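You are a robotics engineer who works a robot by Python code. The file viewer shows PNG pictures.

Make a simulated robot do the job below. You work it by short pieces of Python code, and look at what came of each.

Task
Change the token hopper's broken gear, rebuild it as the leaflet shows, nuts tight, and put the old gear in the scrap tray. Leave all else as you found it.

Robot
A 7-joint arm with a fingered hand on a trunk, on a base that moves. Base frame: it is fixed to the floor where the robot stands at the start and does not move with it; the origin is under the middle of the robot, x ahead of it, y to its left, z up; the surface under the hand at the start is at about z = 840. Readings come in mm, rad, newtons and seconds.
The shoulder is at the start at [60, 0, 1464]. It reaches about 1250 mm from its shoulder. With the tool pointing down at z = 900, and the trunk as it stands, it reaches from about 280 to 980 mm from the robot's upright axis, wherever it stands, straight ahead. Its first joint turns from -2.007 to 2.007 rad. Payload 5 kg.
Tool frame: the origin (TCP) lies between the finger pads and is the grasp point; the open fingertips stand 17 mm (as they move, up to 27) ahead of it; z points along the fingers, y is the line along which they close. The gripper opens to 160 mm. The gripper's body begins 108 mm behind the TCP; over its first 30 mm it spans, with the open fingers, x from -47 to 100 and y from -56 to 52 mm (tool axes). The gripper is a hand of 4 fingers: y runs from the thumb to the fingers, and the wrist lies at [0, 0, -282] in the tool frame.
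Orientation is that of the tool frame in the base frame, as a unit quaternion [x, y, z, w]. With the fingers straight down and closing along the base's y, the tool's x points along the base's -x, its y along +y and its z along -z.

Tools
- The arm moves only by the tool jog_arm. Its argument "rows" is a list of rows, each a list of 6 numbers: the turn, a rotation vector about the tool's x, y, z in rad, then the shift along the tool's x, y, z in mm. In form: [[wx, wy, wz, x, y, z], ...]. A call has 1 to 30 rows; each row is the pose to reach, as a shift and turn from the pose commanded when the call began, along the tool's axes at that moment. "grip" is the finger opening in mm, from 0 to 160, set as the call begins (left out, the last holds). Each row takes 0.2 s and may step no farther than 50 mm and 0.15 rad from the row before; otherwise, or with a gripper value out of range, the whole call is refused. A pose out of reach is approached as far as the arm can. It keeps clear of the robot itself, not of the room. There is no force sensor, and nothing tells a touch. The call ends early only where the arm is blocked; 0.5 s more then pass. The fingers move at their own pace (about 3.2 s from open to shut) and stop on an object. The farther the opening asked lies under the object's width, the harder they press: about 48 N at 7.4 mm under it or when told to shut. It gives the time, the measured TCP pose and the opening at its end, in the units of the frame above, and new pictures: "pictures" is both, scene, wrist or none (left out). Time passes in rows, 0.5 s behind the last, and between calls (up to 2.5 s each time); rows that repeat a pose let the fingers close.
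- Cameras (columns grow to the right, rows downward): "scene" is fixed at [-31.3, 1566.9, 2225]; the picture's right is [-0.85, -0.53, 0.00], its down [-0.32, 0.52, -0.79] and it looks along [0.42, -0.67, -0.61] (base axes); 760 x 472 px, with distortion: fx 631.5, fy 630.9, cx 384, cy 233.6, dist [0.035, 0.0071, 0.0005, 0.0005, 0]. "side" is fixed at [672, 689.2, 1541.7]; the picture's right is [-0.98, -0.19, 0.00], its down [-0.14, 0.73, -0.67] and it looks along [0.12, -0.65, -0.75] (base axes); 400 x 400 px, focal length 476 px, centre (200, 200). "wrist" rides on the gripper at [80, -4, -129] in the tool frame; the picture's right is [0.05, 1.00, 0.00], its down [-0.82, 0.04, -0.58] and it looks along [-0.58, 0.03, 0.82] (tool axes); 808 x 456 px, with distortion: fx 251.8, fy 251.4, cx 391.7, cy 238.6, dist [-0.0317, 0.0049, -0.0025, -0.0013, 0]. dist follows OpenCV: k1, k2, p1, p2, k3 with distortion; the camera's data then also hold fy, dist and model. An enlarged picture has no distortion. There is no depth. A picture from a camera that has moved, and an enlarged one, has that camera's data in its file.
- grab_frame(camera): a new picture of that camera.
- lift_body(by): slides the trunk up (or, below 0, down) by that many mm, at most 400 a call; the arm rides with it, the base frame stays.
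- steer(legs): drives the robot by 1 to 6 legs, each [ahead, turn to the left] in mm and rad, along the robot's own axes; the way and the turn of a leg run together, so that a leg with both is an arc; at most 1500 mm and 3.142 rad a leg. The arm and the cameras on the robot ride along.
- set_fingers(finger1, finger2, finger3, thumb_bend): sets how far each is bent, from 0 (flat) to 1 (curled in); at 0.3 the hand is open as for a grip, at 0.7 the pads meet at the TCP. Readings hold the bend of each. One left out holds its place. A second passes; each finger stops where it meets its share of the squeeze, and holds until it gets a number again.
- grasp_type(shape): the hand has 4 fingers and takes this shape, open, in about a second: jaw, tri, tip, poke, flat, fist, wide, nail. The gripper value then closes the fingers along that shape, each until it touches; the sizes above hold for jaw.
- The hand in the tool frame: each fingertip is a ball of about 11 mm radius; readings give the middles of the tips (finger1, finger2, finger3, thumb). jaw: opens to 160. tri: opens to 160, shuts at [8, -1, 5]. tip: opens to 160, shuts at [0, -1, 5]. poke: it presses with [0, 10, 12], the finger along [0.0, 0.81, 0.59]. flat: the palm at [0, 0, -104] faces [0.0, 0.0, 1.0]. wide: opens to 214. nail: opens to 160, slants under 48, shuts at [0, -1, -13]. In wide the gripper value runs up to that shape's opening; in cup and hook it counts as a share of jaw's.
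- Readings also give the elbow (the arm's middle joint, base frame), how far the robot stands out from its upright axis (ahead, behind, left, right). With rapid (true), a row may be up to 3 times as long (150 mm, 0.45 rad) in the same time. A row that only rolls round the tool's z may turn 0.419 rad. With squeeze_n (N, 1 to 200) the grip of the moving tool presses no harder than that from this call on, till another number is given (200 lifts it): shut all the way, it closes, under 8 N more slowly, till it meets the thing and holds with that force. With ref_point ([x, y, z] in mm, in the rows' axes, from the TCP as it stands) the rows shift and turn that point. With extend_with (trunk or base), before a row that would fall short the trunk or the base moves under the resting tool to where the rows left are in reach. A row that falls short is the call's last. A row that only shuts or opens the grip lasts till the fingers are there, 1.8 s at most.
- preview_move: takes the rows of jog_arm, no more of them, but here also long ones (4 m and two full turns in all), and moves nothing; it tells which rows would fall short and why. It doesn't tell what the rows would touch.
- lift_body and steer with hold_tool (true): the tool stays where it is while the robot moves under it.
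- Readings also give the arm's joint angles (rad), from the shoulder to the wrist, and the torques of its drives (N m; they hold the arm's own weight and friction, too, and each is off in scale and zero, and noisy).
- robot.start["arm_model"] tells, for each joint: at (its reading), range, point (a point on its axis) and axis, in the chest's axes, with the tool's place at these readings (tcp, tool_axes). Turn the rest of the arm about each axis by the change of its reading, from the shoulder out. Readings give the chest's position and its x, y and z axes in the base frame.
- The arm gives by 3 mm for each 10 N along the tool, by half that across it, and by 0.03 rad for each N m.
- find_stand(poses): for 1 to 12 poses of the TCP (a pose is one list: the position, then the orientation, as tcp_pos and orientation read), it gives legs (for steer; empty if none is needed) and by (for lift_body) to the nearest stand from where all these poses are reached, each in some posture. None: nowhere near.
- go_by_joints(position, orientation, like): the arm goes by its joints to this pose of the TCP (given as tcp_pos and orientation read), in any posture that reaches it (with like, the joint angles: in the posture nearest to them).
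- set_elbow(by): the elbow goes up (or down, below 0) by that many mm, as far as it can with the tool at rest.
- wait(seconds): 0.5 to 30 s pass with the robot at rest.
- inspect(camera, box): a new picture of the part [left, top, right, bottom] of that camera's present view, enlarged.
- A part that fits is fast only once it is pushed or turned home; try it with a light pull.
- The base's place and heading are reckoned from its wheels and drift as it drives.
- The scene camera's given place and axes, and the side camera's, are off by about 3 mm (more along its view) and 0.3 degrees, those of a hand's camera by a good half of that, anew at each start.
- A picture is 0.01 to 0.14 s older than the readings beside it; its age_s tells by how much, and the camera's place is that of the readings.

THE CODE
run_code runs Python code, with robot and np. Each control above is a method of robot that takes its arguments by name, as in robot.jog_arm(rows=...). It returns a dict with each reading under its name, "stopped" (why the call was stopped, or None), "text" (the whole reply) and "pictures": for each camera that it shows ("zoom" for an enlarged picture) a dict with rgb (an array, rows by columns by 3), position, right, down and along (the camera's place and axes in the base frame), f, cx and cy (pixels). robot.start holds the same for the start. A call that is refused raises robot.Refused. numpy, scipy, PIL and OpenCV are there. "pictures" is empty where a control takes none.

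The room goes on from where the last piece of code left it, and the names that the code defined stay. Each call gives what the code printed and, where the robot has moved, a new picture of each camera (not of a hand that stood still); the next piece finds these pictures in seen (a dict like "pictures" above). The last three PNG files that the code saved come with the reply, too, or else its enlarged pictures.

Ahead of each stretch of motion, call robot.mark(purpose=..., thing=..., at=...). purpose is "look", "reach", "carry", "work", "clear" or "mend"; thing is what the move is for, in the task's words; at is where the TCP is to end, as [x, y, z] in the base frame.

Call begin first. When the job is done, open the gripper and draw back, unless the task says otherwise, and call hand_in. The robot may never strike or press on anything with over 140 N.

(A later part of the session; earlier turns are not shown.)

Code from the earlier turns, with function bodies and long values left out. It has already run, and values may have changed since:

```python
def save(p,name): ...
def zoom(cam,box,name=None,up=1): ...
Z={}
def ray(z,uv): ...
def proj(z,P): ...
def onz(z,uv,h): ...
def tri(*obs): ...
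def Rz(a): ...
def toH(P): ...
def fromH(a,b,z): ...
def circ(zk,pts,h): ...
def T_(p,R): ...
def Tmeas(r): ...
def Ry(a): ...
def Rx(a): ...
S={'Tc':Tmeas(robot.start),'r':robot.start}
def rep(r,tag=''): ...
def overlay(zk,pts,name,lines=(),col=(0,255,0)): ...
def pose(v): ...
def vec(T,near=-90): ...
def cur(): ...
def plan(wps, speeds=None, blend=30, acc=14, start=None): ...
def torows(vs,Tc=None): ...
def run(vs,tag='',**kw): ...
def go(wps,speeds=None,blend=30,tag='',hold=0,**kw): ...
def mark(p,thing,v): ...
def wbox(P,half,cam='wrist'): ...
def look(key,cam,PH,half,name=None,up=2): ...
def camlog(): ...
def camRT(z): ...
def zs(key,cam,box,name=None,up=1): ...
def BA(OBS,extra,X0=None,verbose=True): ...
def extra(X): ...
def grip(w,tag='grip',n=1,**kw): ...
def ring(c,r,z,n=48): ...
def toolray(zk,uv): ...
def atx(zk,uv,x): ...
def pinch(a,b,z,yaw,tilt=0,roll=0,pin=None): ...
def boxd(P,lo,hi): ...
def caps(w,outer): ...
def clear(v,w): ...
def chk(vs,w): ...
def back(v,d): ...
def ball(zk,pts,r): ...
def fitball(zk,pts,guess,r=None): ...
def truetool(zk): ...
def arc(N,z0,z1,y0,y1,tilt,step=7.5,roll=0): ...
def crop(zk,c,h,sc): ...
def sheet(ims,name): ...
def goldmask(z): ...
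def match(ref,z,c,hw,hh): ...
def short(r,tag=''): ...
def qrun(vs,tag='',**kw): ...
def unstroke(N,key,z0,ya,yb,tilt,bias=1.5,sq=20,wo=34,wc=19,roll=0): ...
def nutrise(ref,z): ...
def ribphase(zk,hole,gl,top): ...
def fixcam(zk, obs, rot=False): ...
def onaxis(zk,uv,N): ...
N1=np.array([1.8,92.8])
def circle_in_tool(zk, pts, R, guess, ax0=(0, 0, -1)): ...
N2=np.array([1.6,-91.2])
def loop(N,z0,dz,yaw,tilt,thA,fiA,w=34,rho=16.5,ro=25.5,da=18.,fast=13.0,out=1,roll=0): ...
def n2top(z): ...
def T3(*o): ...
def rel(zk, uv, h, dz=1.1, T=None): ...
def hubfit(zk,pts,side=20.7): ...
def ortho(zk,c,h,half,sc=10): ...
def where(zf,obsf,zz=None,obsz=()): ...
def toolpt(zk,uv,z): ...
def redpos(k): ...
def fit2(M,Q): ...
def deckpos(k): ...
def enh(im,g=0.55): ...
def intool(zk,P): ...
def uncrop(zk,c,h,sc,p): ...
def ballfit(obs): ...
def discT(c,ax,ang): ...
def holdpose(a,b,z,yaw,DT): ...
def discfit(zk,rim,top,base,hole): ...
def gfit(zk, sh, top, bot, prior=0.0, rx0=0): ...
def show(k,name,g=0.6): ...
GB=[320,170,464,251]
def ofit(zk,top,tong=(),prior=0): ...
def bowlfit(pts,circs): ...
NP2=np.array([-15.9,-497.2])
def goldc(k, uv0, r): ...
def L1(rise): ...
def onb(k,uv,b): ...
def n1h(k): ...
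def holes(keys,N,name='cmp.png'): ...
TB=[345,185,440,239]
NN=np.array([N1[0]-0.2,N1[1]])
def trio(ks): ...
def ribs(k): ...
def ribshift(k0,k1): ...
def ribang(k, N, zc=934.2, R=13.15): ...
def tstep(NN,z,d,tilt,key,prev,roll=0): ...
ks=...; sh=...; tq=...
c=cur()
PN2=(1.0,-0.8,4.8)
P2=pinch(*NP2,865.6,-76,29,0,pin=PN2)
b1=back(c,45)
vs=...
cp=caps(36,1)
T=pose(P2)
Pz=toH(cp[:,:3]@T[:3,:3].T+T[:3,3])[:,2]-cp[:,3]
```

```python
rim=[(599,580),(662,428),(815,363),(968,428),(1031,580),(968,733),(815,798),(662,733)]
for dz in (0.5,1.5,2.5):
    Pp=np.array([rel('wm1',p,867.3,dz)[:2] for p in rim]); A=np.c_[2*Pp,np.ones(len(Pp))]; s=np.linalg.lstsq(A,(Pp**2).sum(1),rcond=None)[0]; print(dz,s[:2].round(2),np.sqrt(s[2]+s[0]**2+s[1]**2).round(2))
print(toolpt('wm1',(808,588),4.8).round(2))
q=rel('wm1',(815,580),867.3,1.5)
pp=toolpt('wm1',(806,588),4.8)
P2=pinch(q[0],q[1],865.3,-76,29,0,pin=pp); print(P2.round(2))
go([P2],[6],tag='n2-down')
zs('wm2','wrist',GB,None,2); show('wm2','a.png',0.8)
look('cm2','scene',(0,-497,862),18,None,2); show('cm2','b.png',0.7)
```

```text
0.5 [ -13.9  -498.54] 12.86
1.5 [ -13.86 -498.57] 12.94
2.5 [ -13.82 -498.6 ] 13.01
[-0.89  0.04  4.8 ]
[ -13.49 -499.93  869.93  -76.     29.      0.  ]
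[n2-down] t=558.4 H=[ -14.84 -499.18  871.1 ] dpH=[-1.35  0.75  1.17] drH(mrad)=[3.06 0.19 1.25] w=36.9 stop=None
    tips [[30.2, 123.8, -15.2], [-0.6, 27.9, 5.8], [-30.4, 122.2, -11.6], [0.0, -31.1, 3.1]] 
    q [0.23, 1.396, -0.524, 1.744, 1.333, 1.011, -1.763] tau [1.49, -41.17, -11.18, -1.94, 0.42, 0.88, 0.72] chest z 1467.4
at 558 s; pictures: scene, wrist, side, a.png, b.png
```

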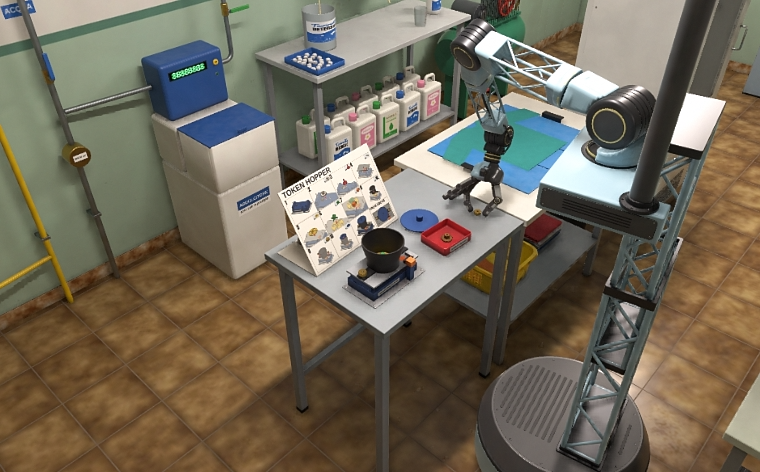

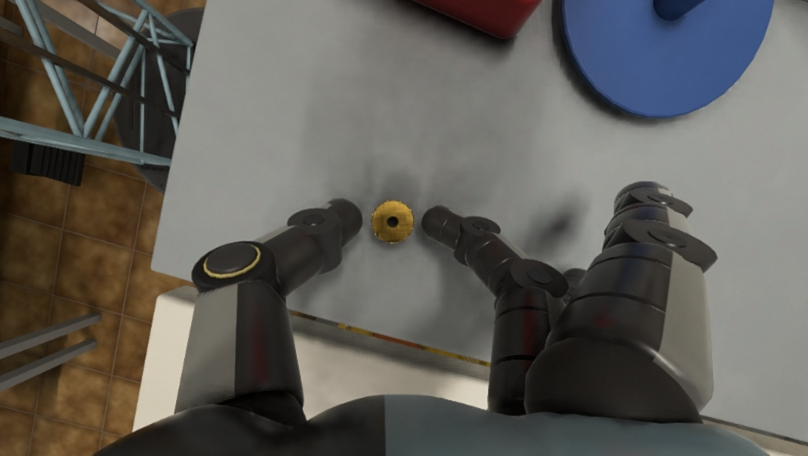

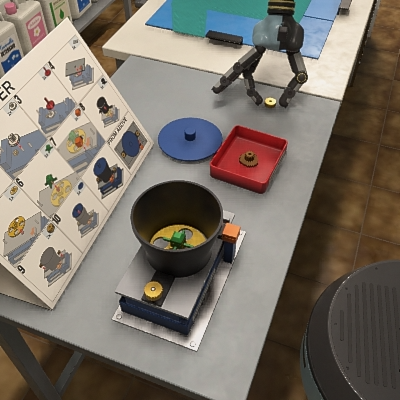

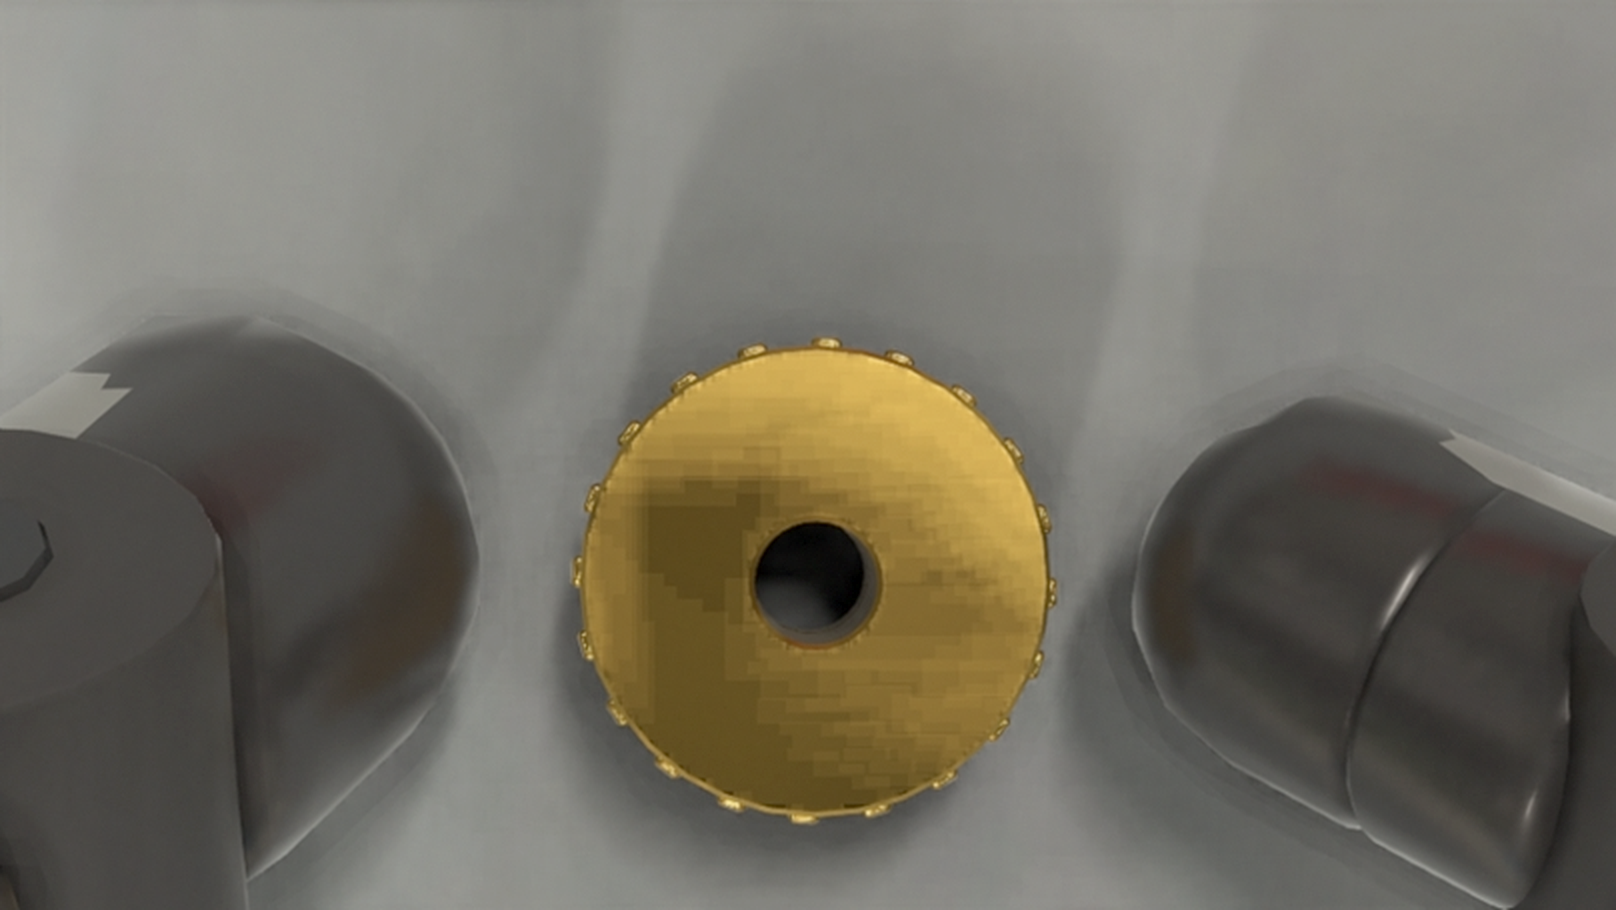

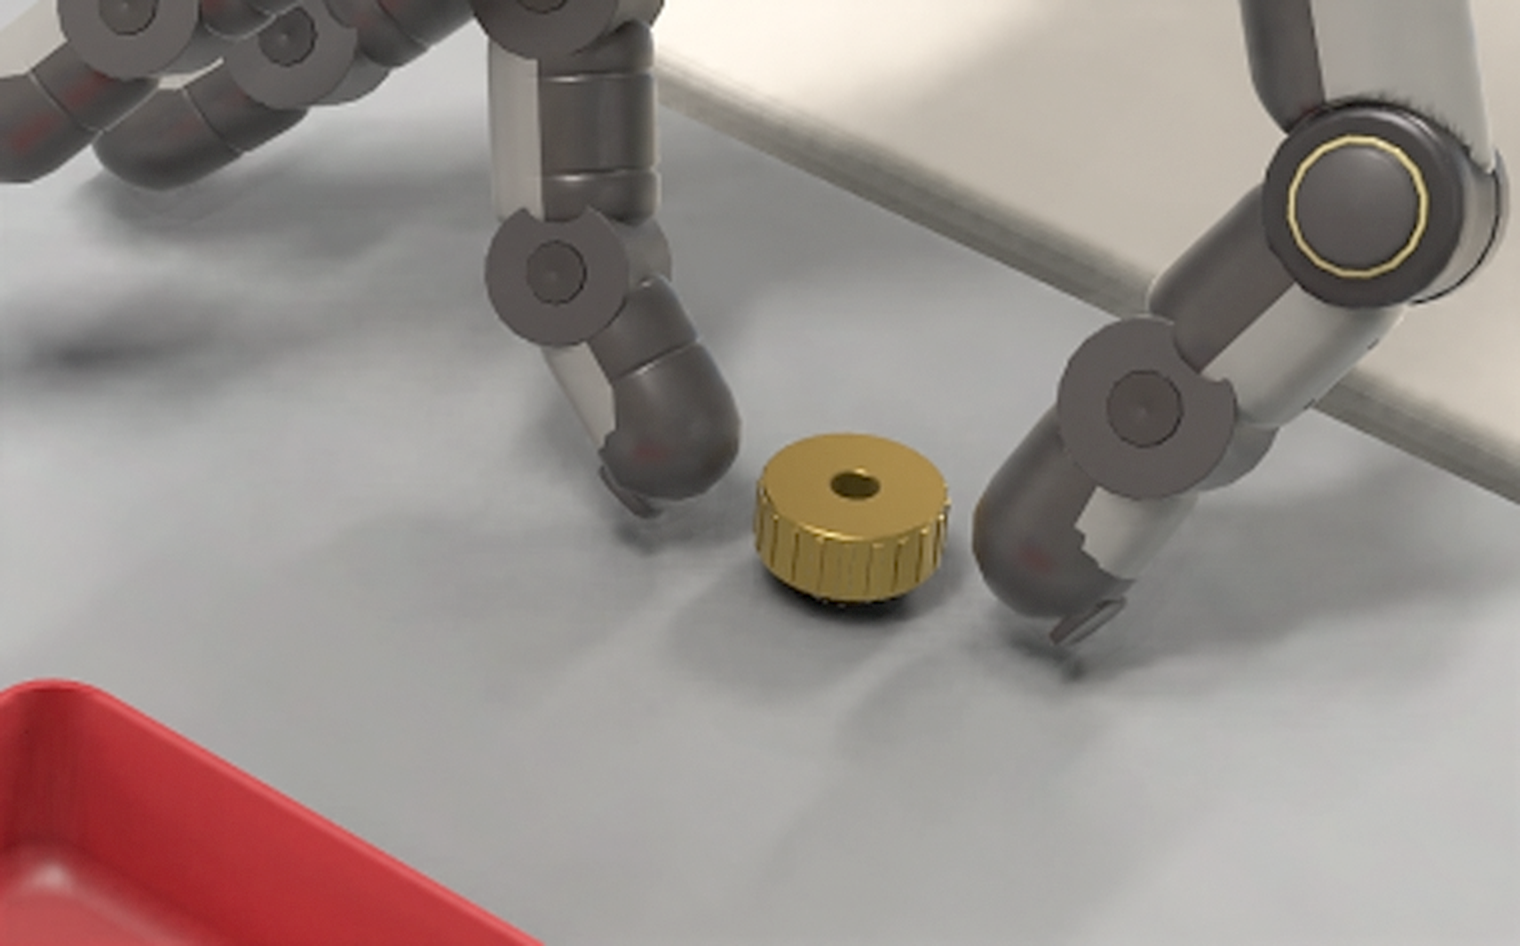

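```python
P2b=P2+[0.3,0,-1.0,0,0,0]
vs=[P2b]*4+plan([P2b+[0,0,30,0,0,0]],[12],start=P2b)
mark('carry','second nut',(*N2,964))
run(vs,'n2-pick',grip=0,squeeze_n=18)
zs('wm3','wrist',GB,None,2); show('wm3','a.png',0.8)
look('cm3','scene',(-15,-497,890),8,None,2); show('cm3','b.png',0.7)
```

```text
[n2-pick] t=561.1 H=[ -13.05 -500.57  900.6 ] dpH=[ 0.14 -0.64  1.67] drH(mrad)=[-2.87 -0.02 -2.85] w=22.3 stop=None
    tips [[30.4, 95.7, 4.0], [-0.1, 21.3, 5.9], [-29.7, 101.7, 2.3], [0.3, -20.9, 2.9]] 
    q [0.209, 1.339, -0.546, 1.789, 1.311, 1.023, -1.752] tau [1.95, -41.21, -12.13, -2.43, 0.22, 1.13, 0.75] chest z 1462.6
at 561 s; pictures: scene, wrist, side, a.png, b.png
```

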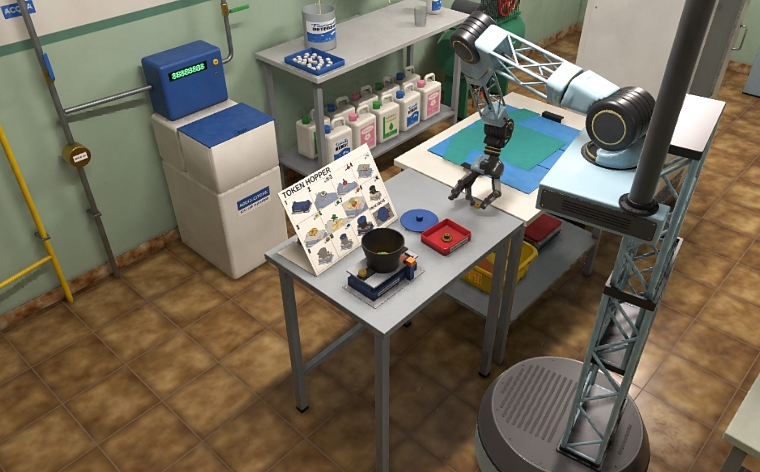

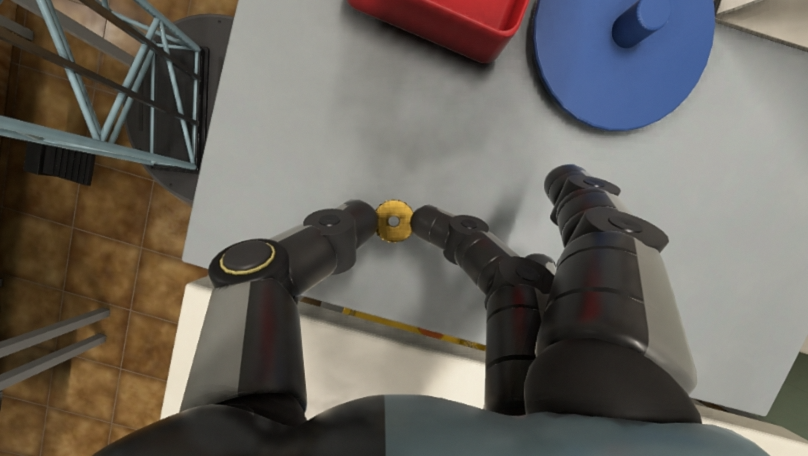

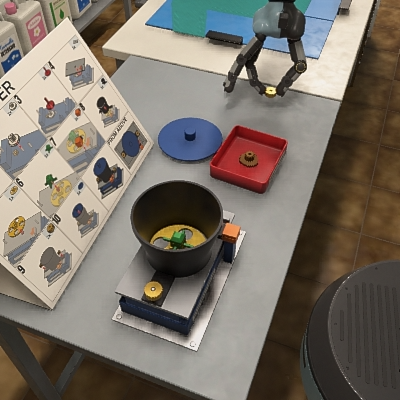

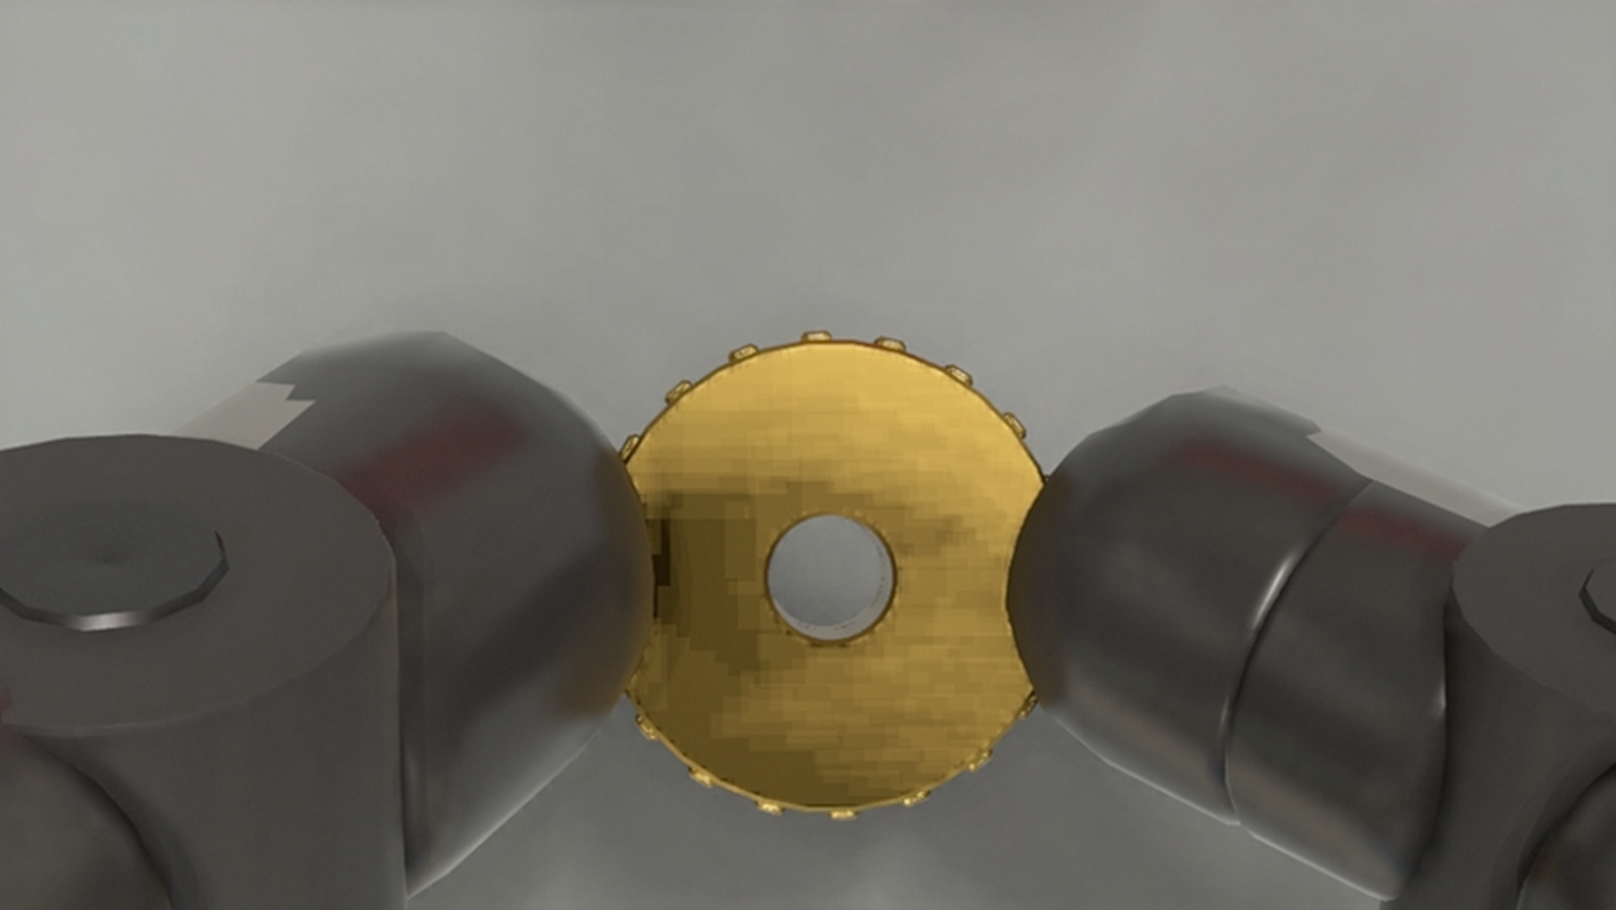

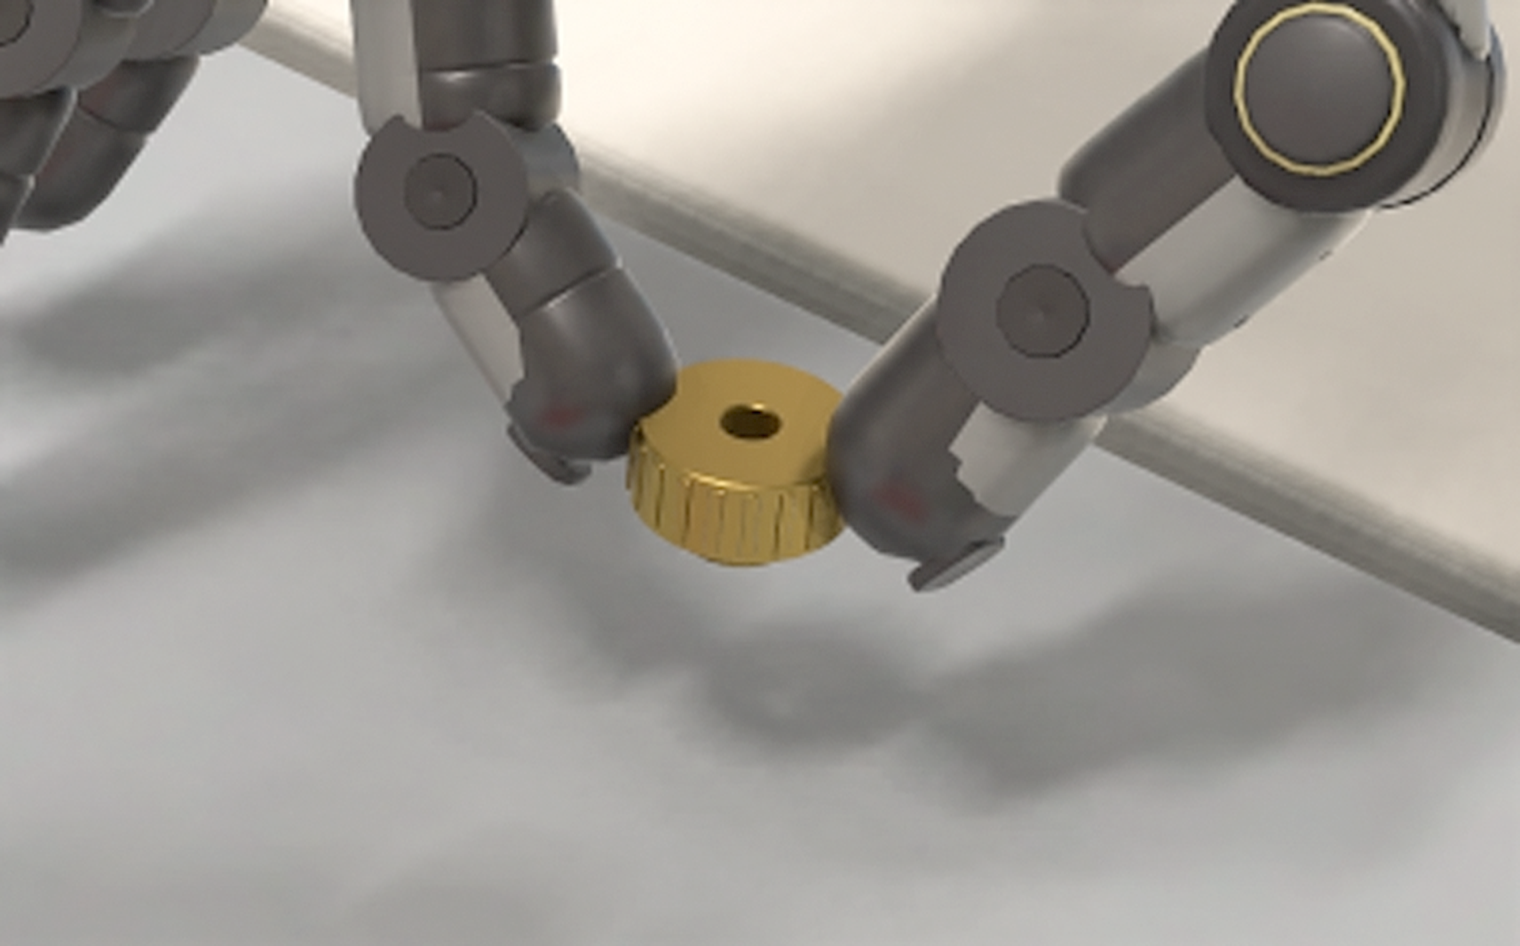

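```python
o,d=toolray('wm3',(831,576)); NT2=o+d/np.linalg.norm(d)*13*Z['wm3']['f']*2/235/np.cos(0); print(NT2)
I2=pinch(*N2,959.4-1.3,-76,29,0,pin=NT2)
vs=plan([cur()+[0,15,60,0,0,0],I2+[0,-45,18,0,0,0],I2+[0,0,12,0,0,0],I2],[28,42,22,6],blend=[40,25,8],acc=10)
chk(vs,24); print(np.round(vs,0)[:,:3].tolist())
run(vs,'n2-carry')
zs('wm4','wrist',GB,None,2); show('wm4','a.png',0.8); print(match(Z['wm3'],Z['wm4'],(415,200),90,40))
```

```text
[-0.18  1.28  5.  ]
16 rows; clearance bowl,deck,orange,rib,leaflet,table,boxes [13.1 24.3 37.  23.1 80.  25.3 35.7] [14 15 15 15 15  0 15]
[[-13.0, -498.0, 907.0], [-13.0, -494.0, 924.0], [-13.0, -482.0, 948.0], [-12.0, -449.0, 961.0], [-10.0, -409.0, 964.0], [-8.0, -369.0, 966.0], [-7.0, -329.0, 969.0], [-5.0, -289.0, 971.0], [-4.0, -249.0, 974.0], [-2.0, -208.0, 976.0], [-0.0, -169.0, 979.0], [1.0, -137.0, 979.0], [1.0, -113.0, 977.0], [1.0, -97.0, 974.0], [1.0, -94.0, 968.0], [1.0, -94.0, 963.0]]
[n2-carry] t=564.8 H=[  1.05 -92.1  964.3 ] dpH=[0.14 1.61 1.74] drH(mrad)=[-2.71 -0.72 -0.12] w=11.0 stop=None
    tips [[29.5, 96.9, 4.0], [-0.6, 6.4, 1.2], [-29.2, 97.4, 2.7], [-0.5, -13.1, 2.0]] 
    q [-0.335, 1.119, -0.318, 1.957, 1.573, 0.785, -1.395] tau [1.61, -40.74, -7.36, -2.89, 0.69, 0.92, 0.66] chest z 1467.0
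(array([-34., 212.]), 0.5820975303649902)
at 565 s; pictures: scene, wrist, side, a.png
```

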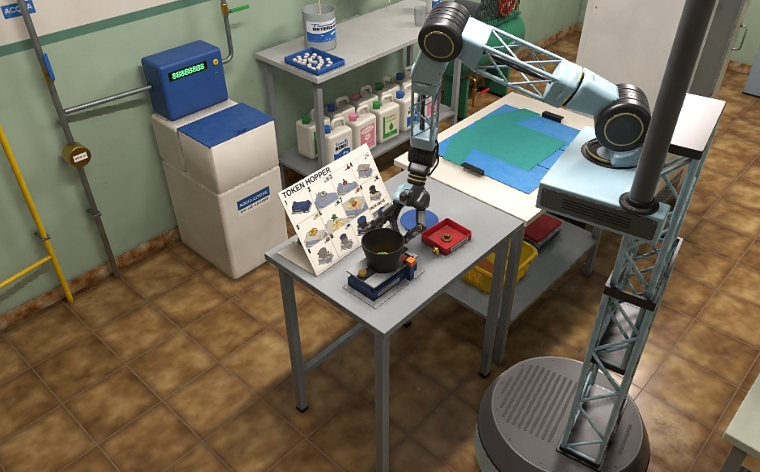

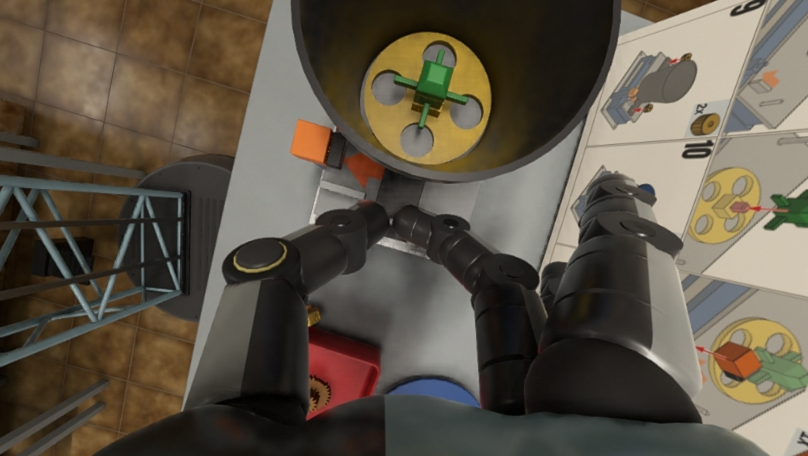

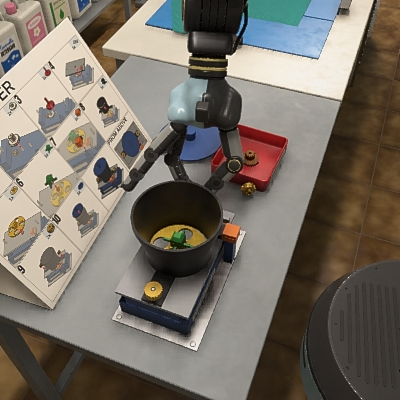

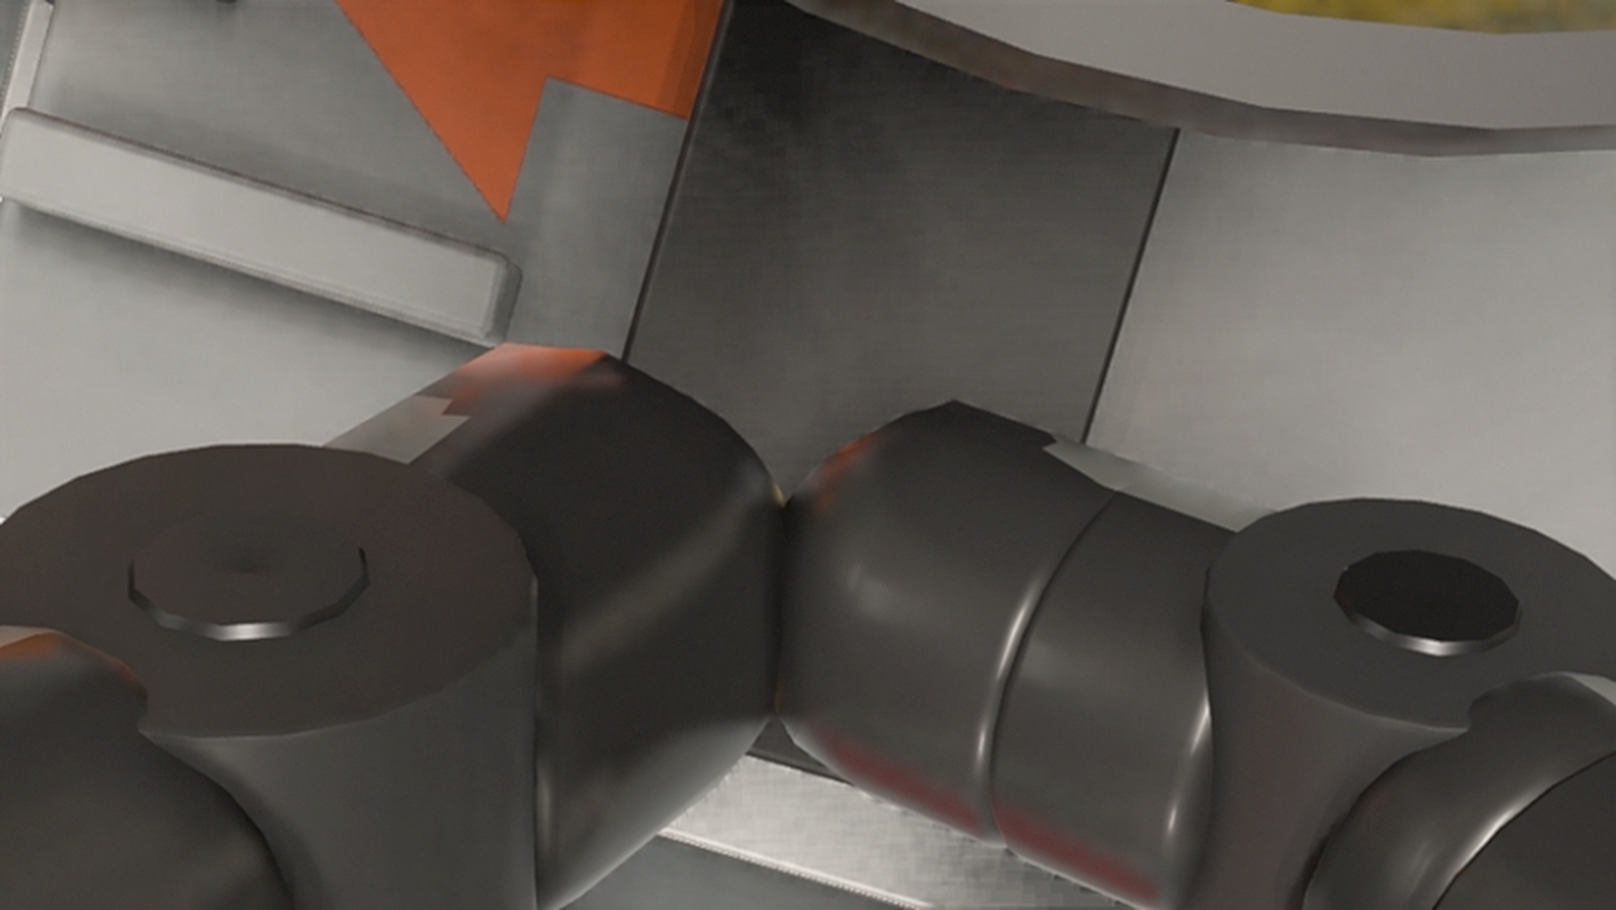

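```python
zs('sm5','side',[225,165,275,215],None,2); show('sm5','a.png',0.8)
zs('cm5','scene',[410,228,470,266],None,2); show('cm5','b.png',0.8)
zs('wm5','wrist',[270,290,380,352],None,2); show('wm5','c.png',0.8)
print(S['r']['time_s'])
```

```text
564.8
at 565 s; pictures: a.png, b.png, c.png
```

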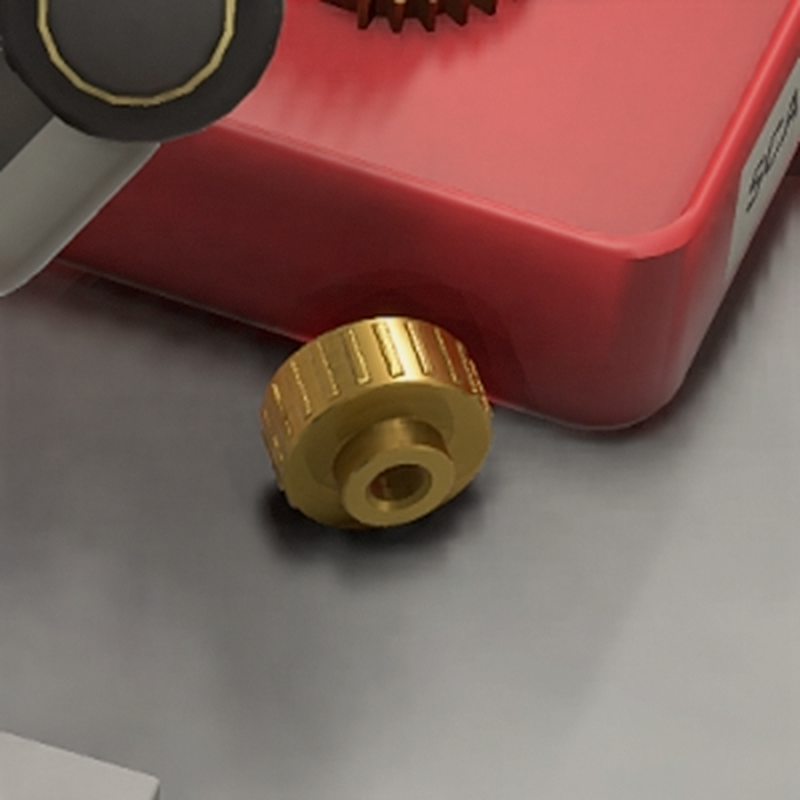

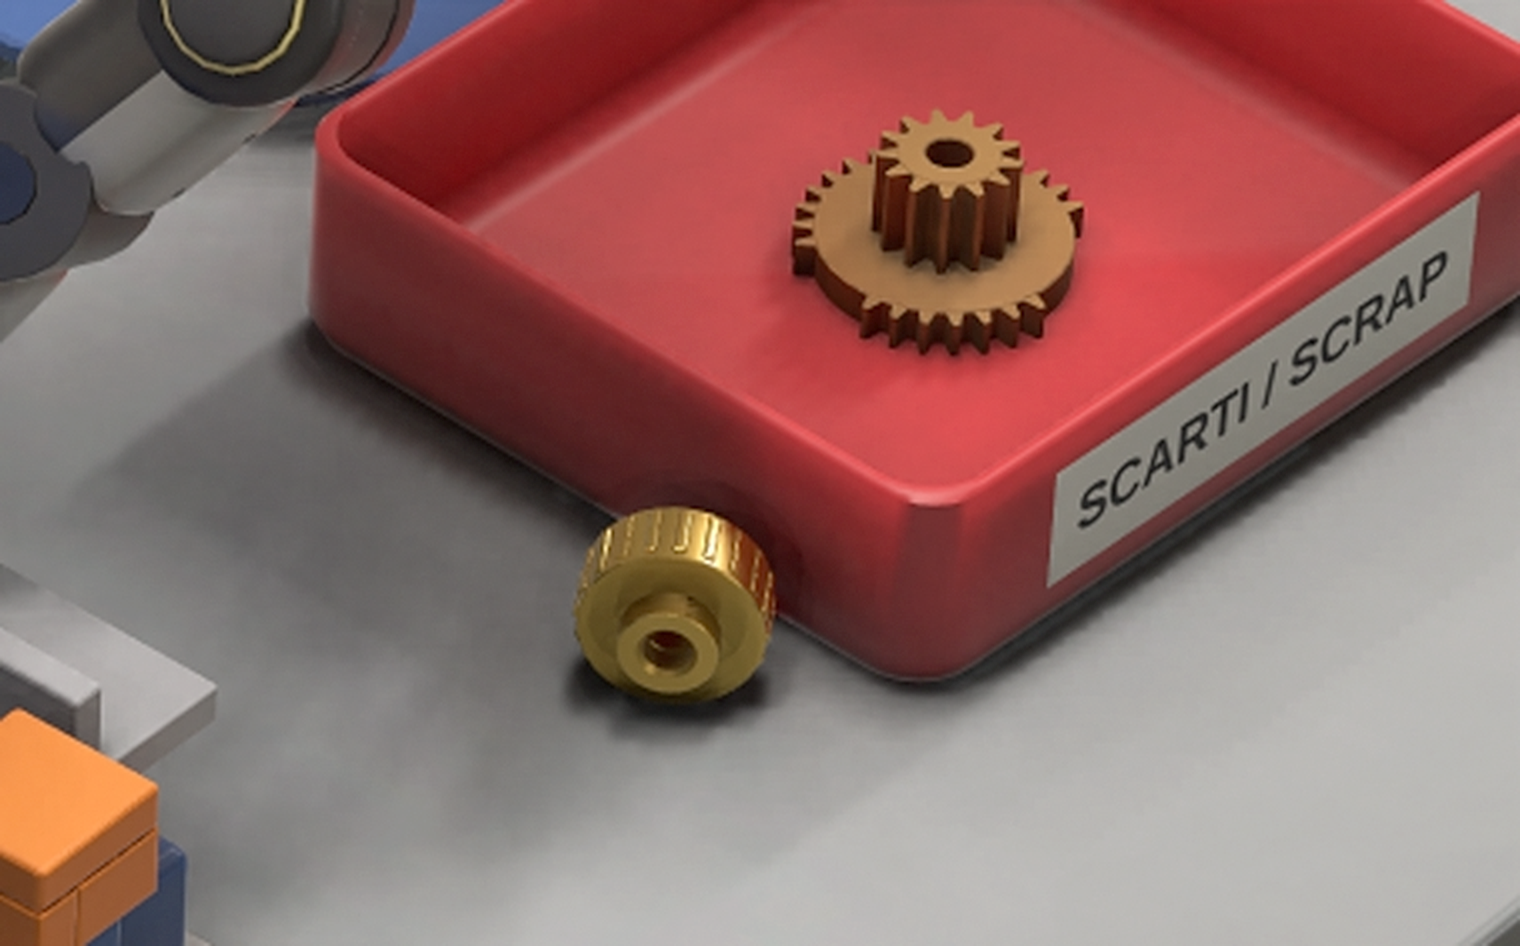

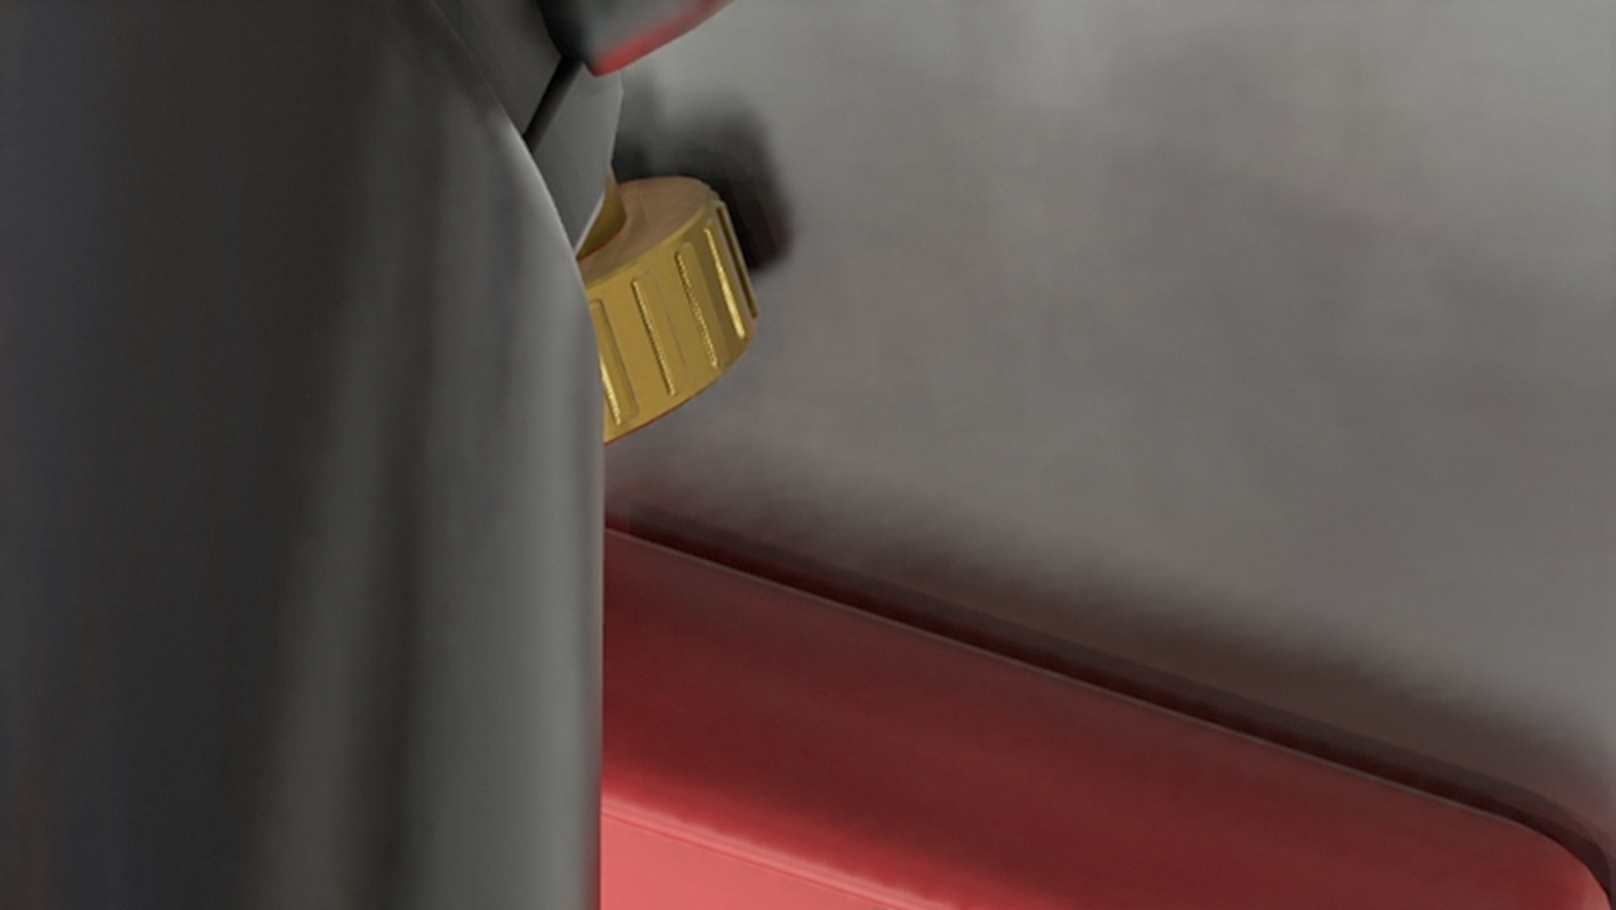

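```python
print(cur())
look('sn1','side',(-55,-200,864),28,None,2); show('sn1','a.png')
look('cn1','scene',(-55,-200,864),28,None,2); show('cn1','b.png')
zs('wn1','wrist',[0,0,808,456],None,2); show('wn1','c.png')
```

```text
[  0.91 -93.71 962.56 -76.    29.     0.  ]
at 565 s; pictures: a.png, b.png, c.png
```

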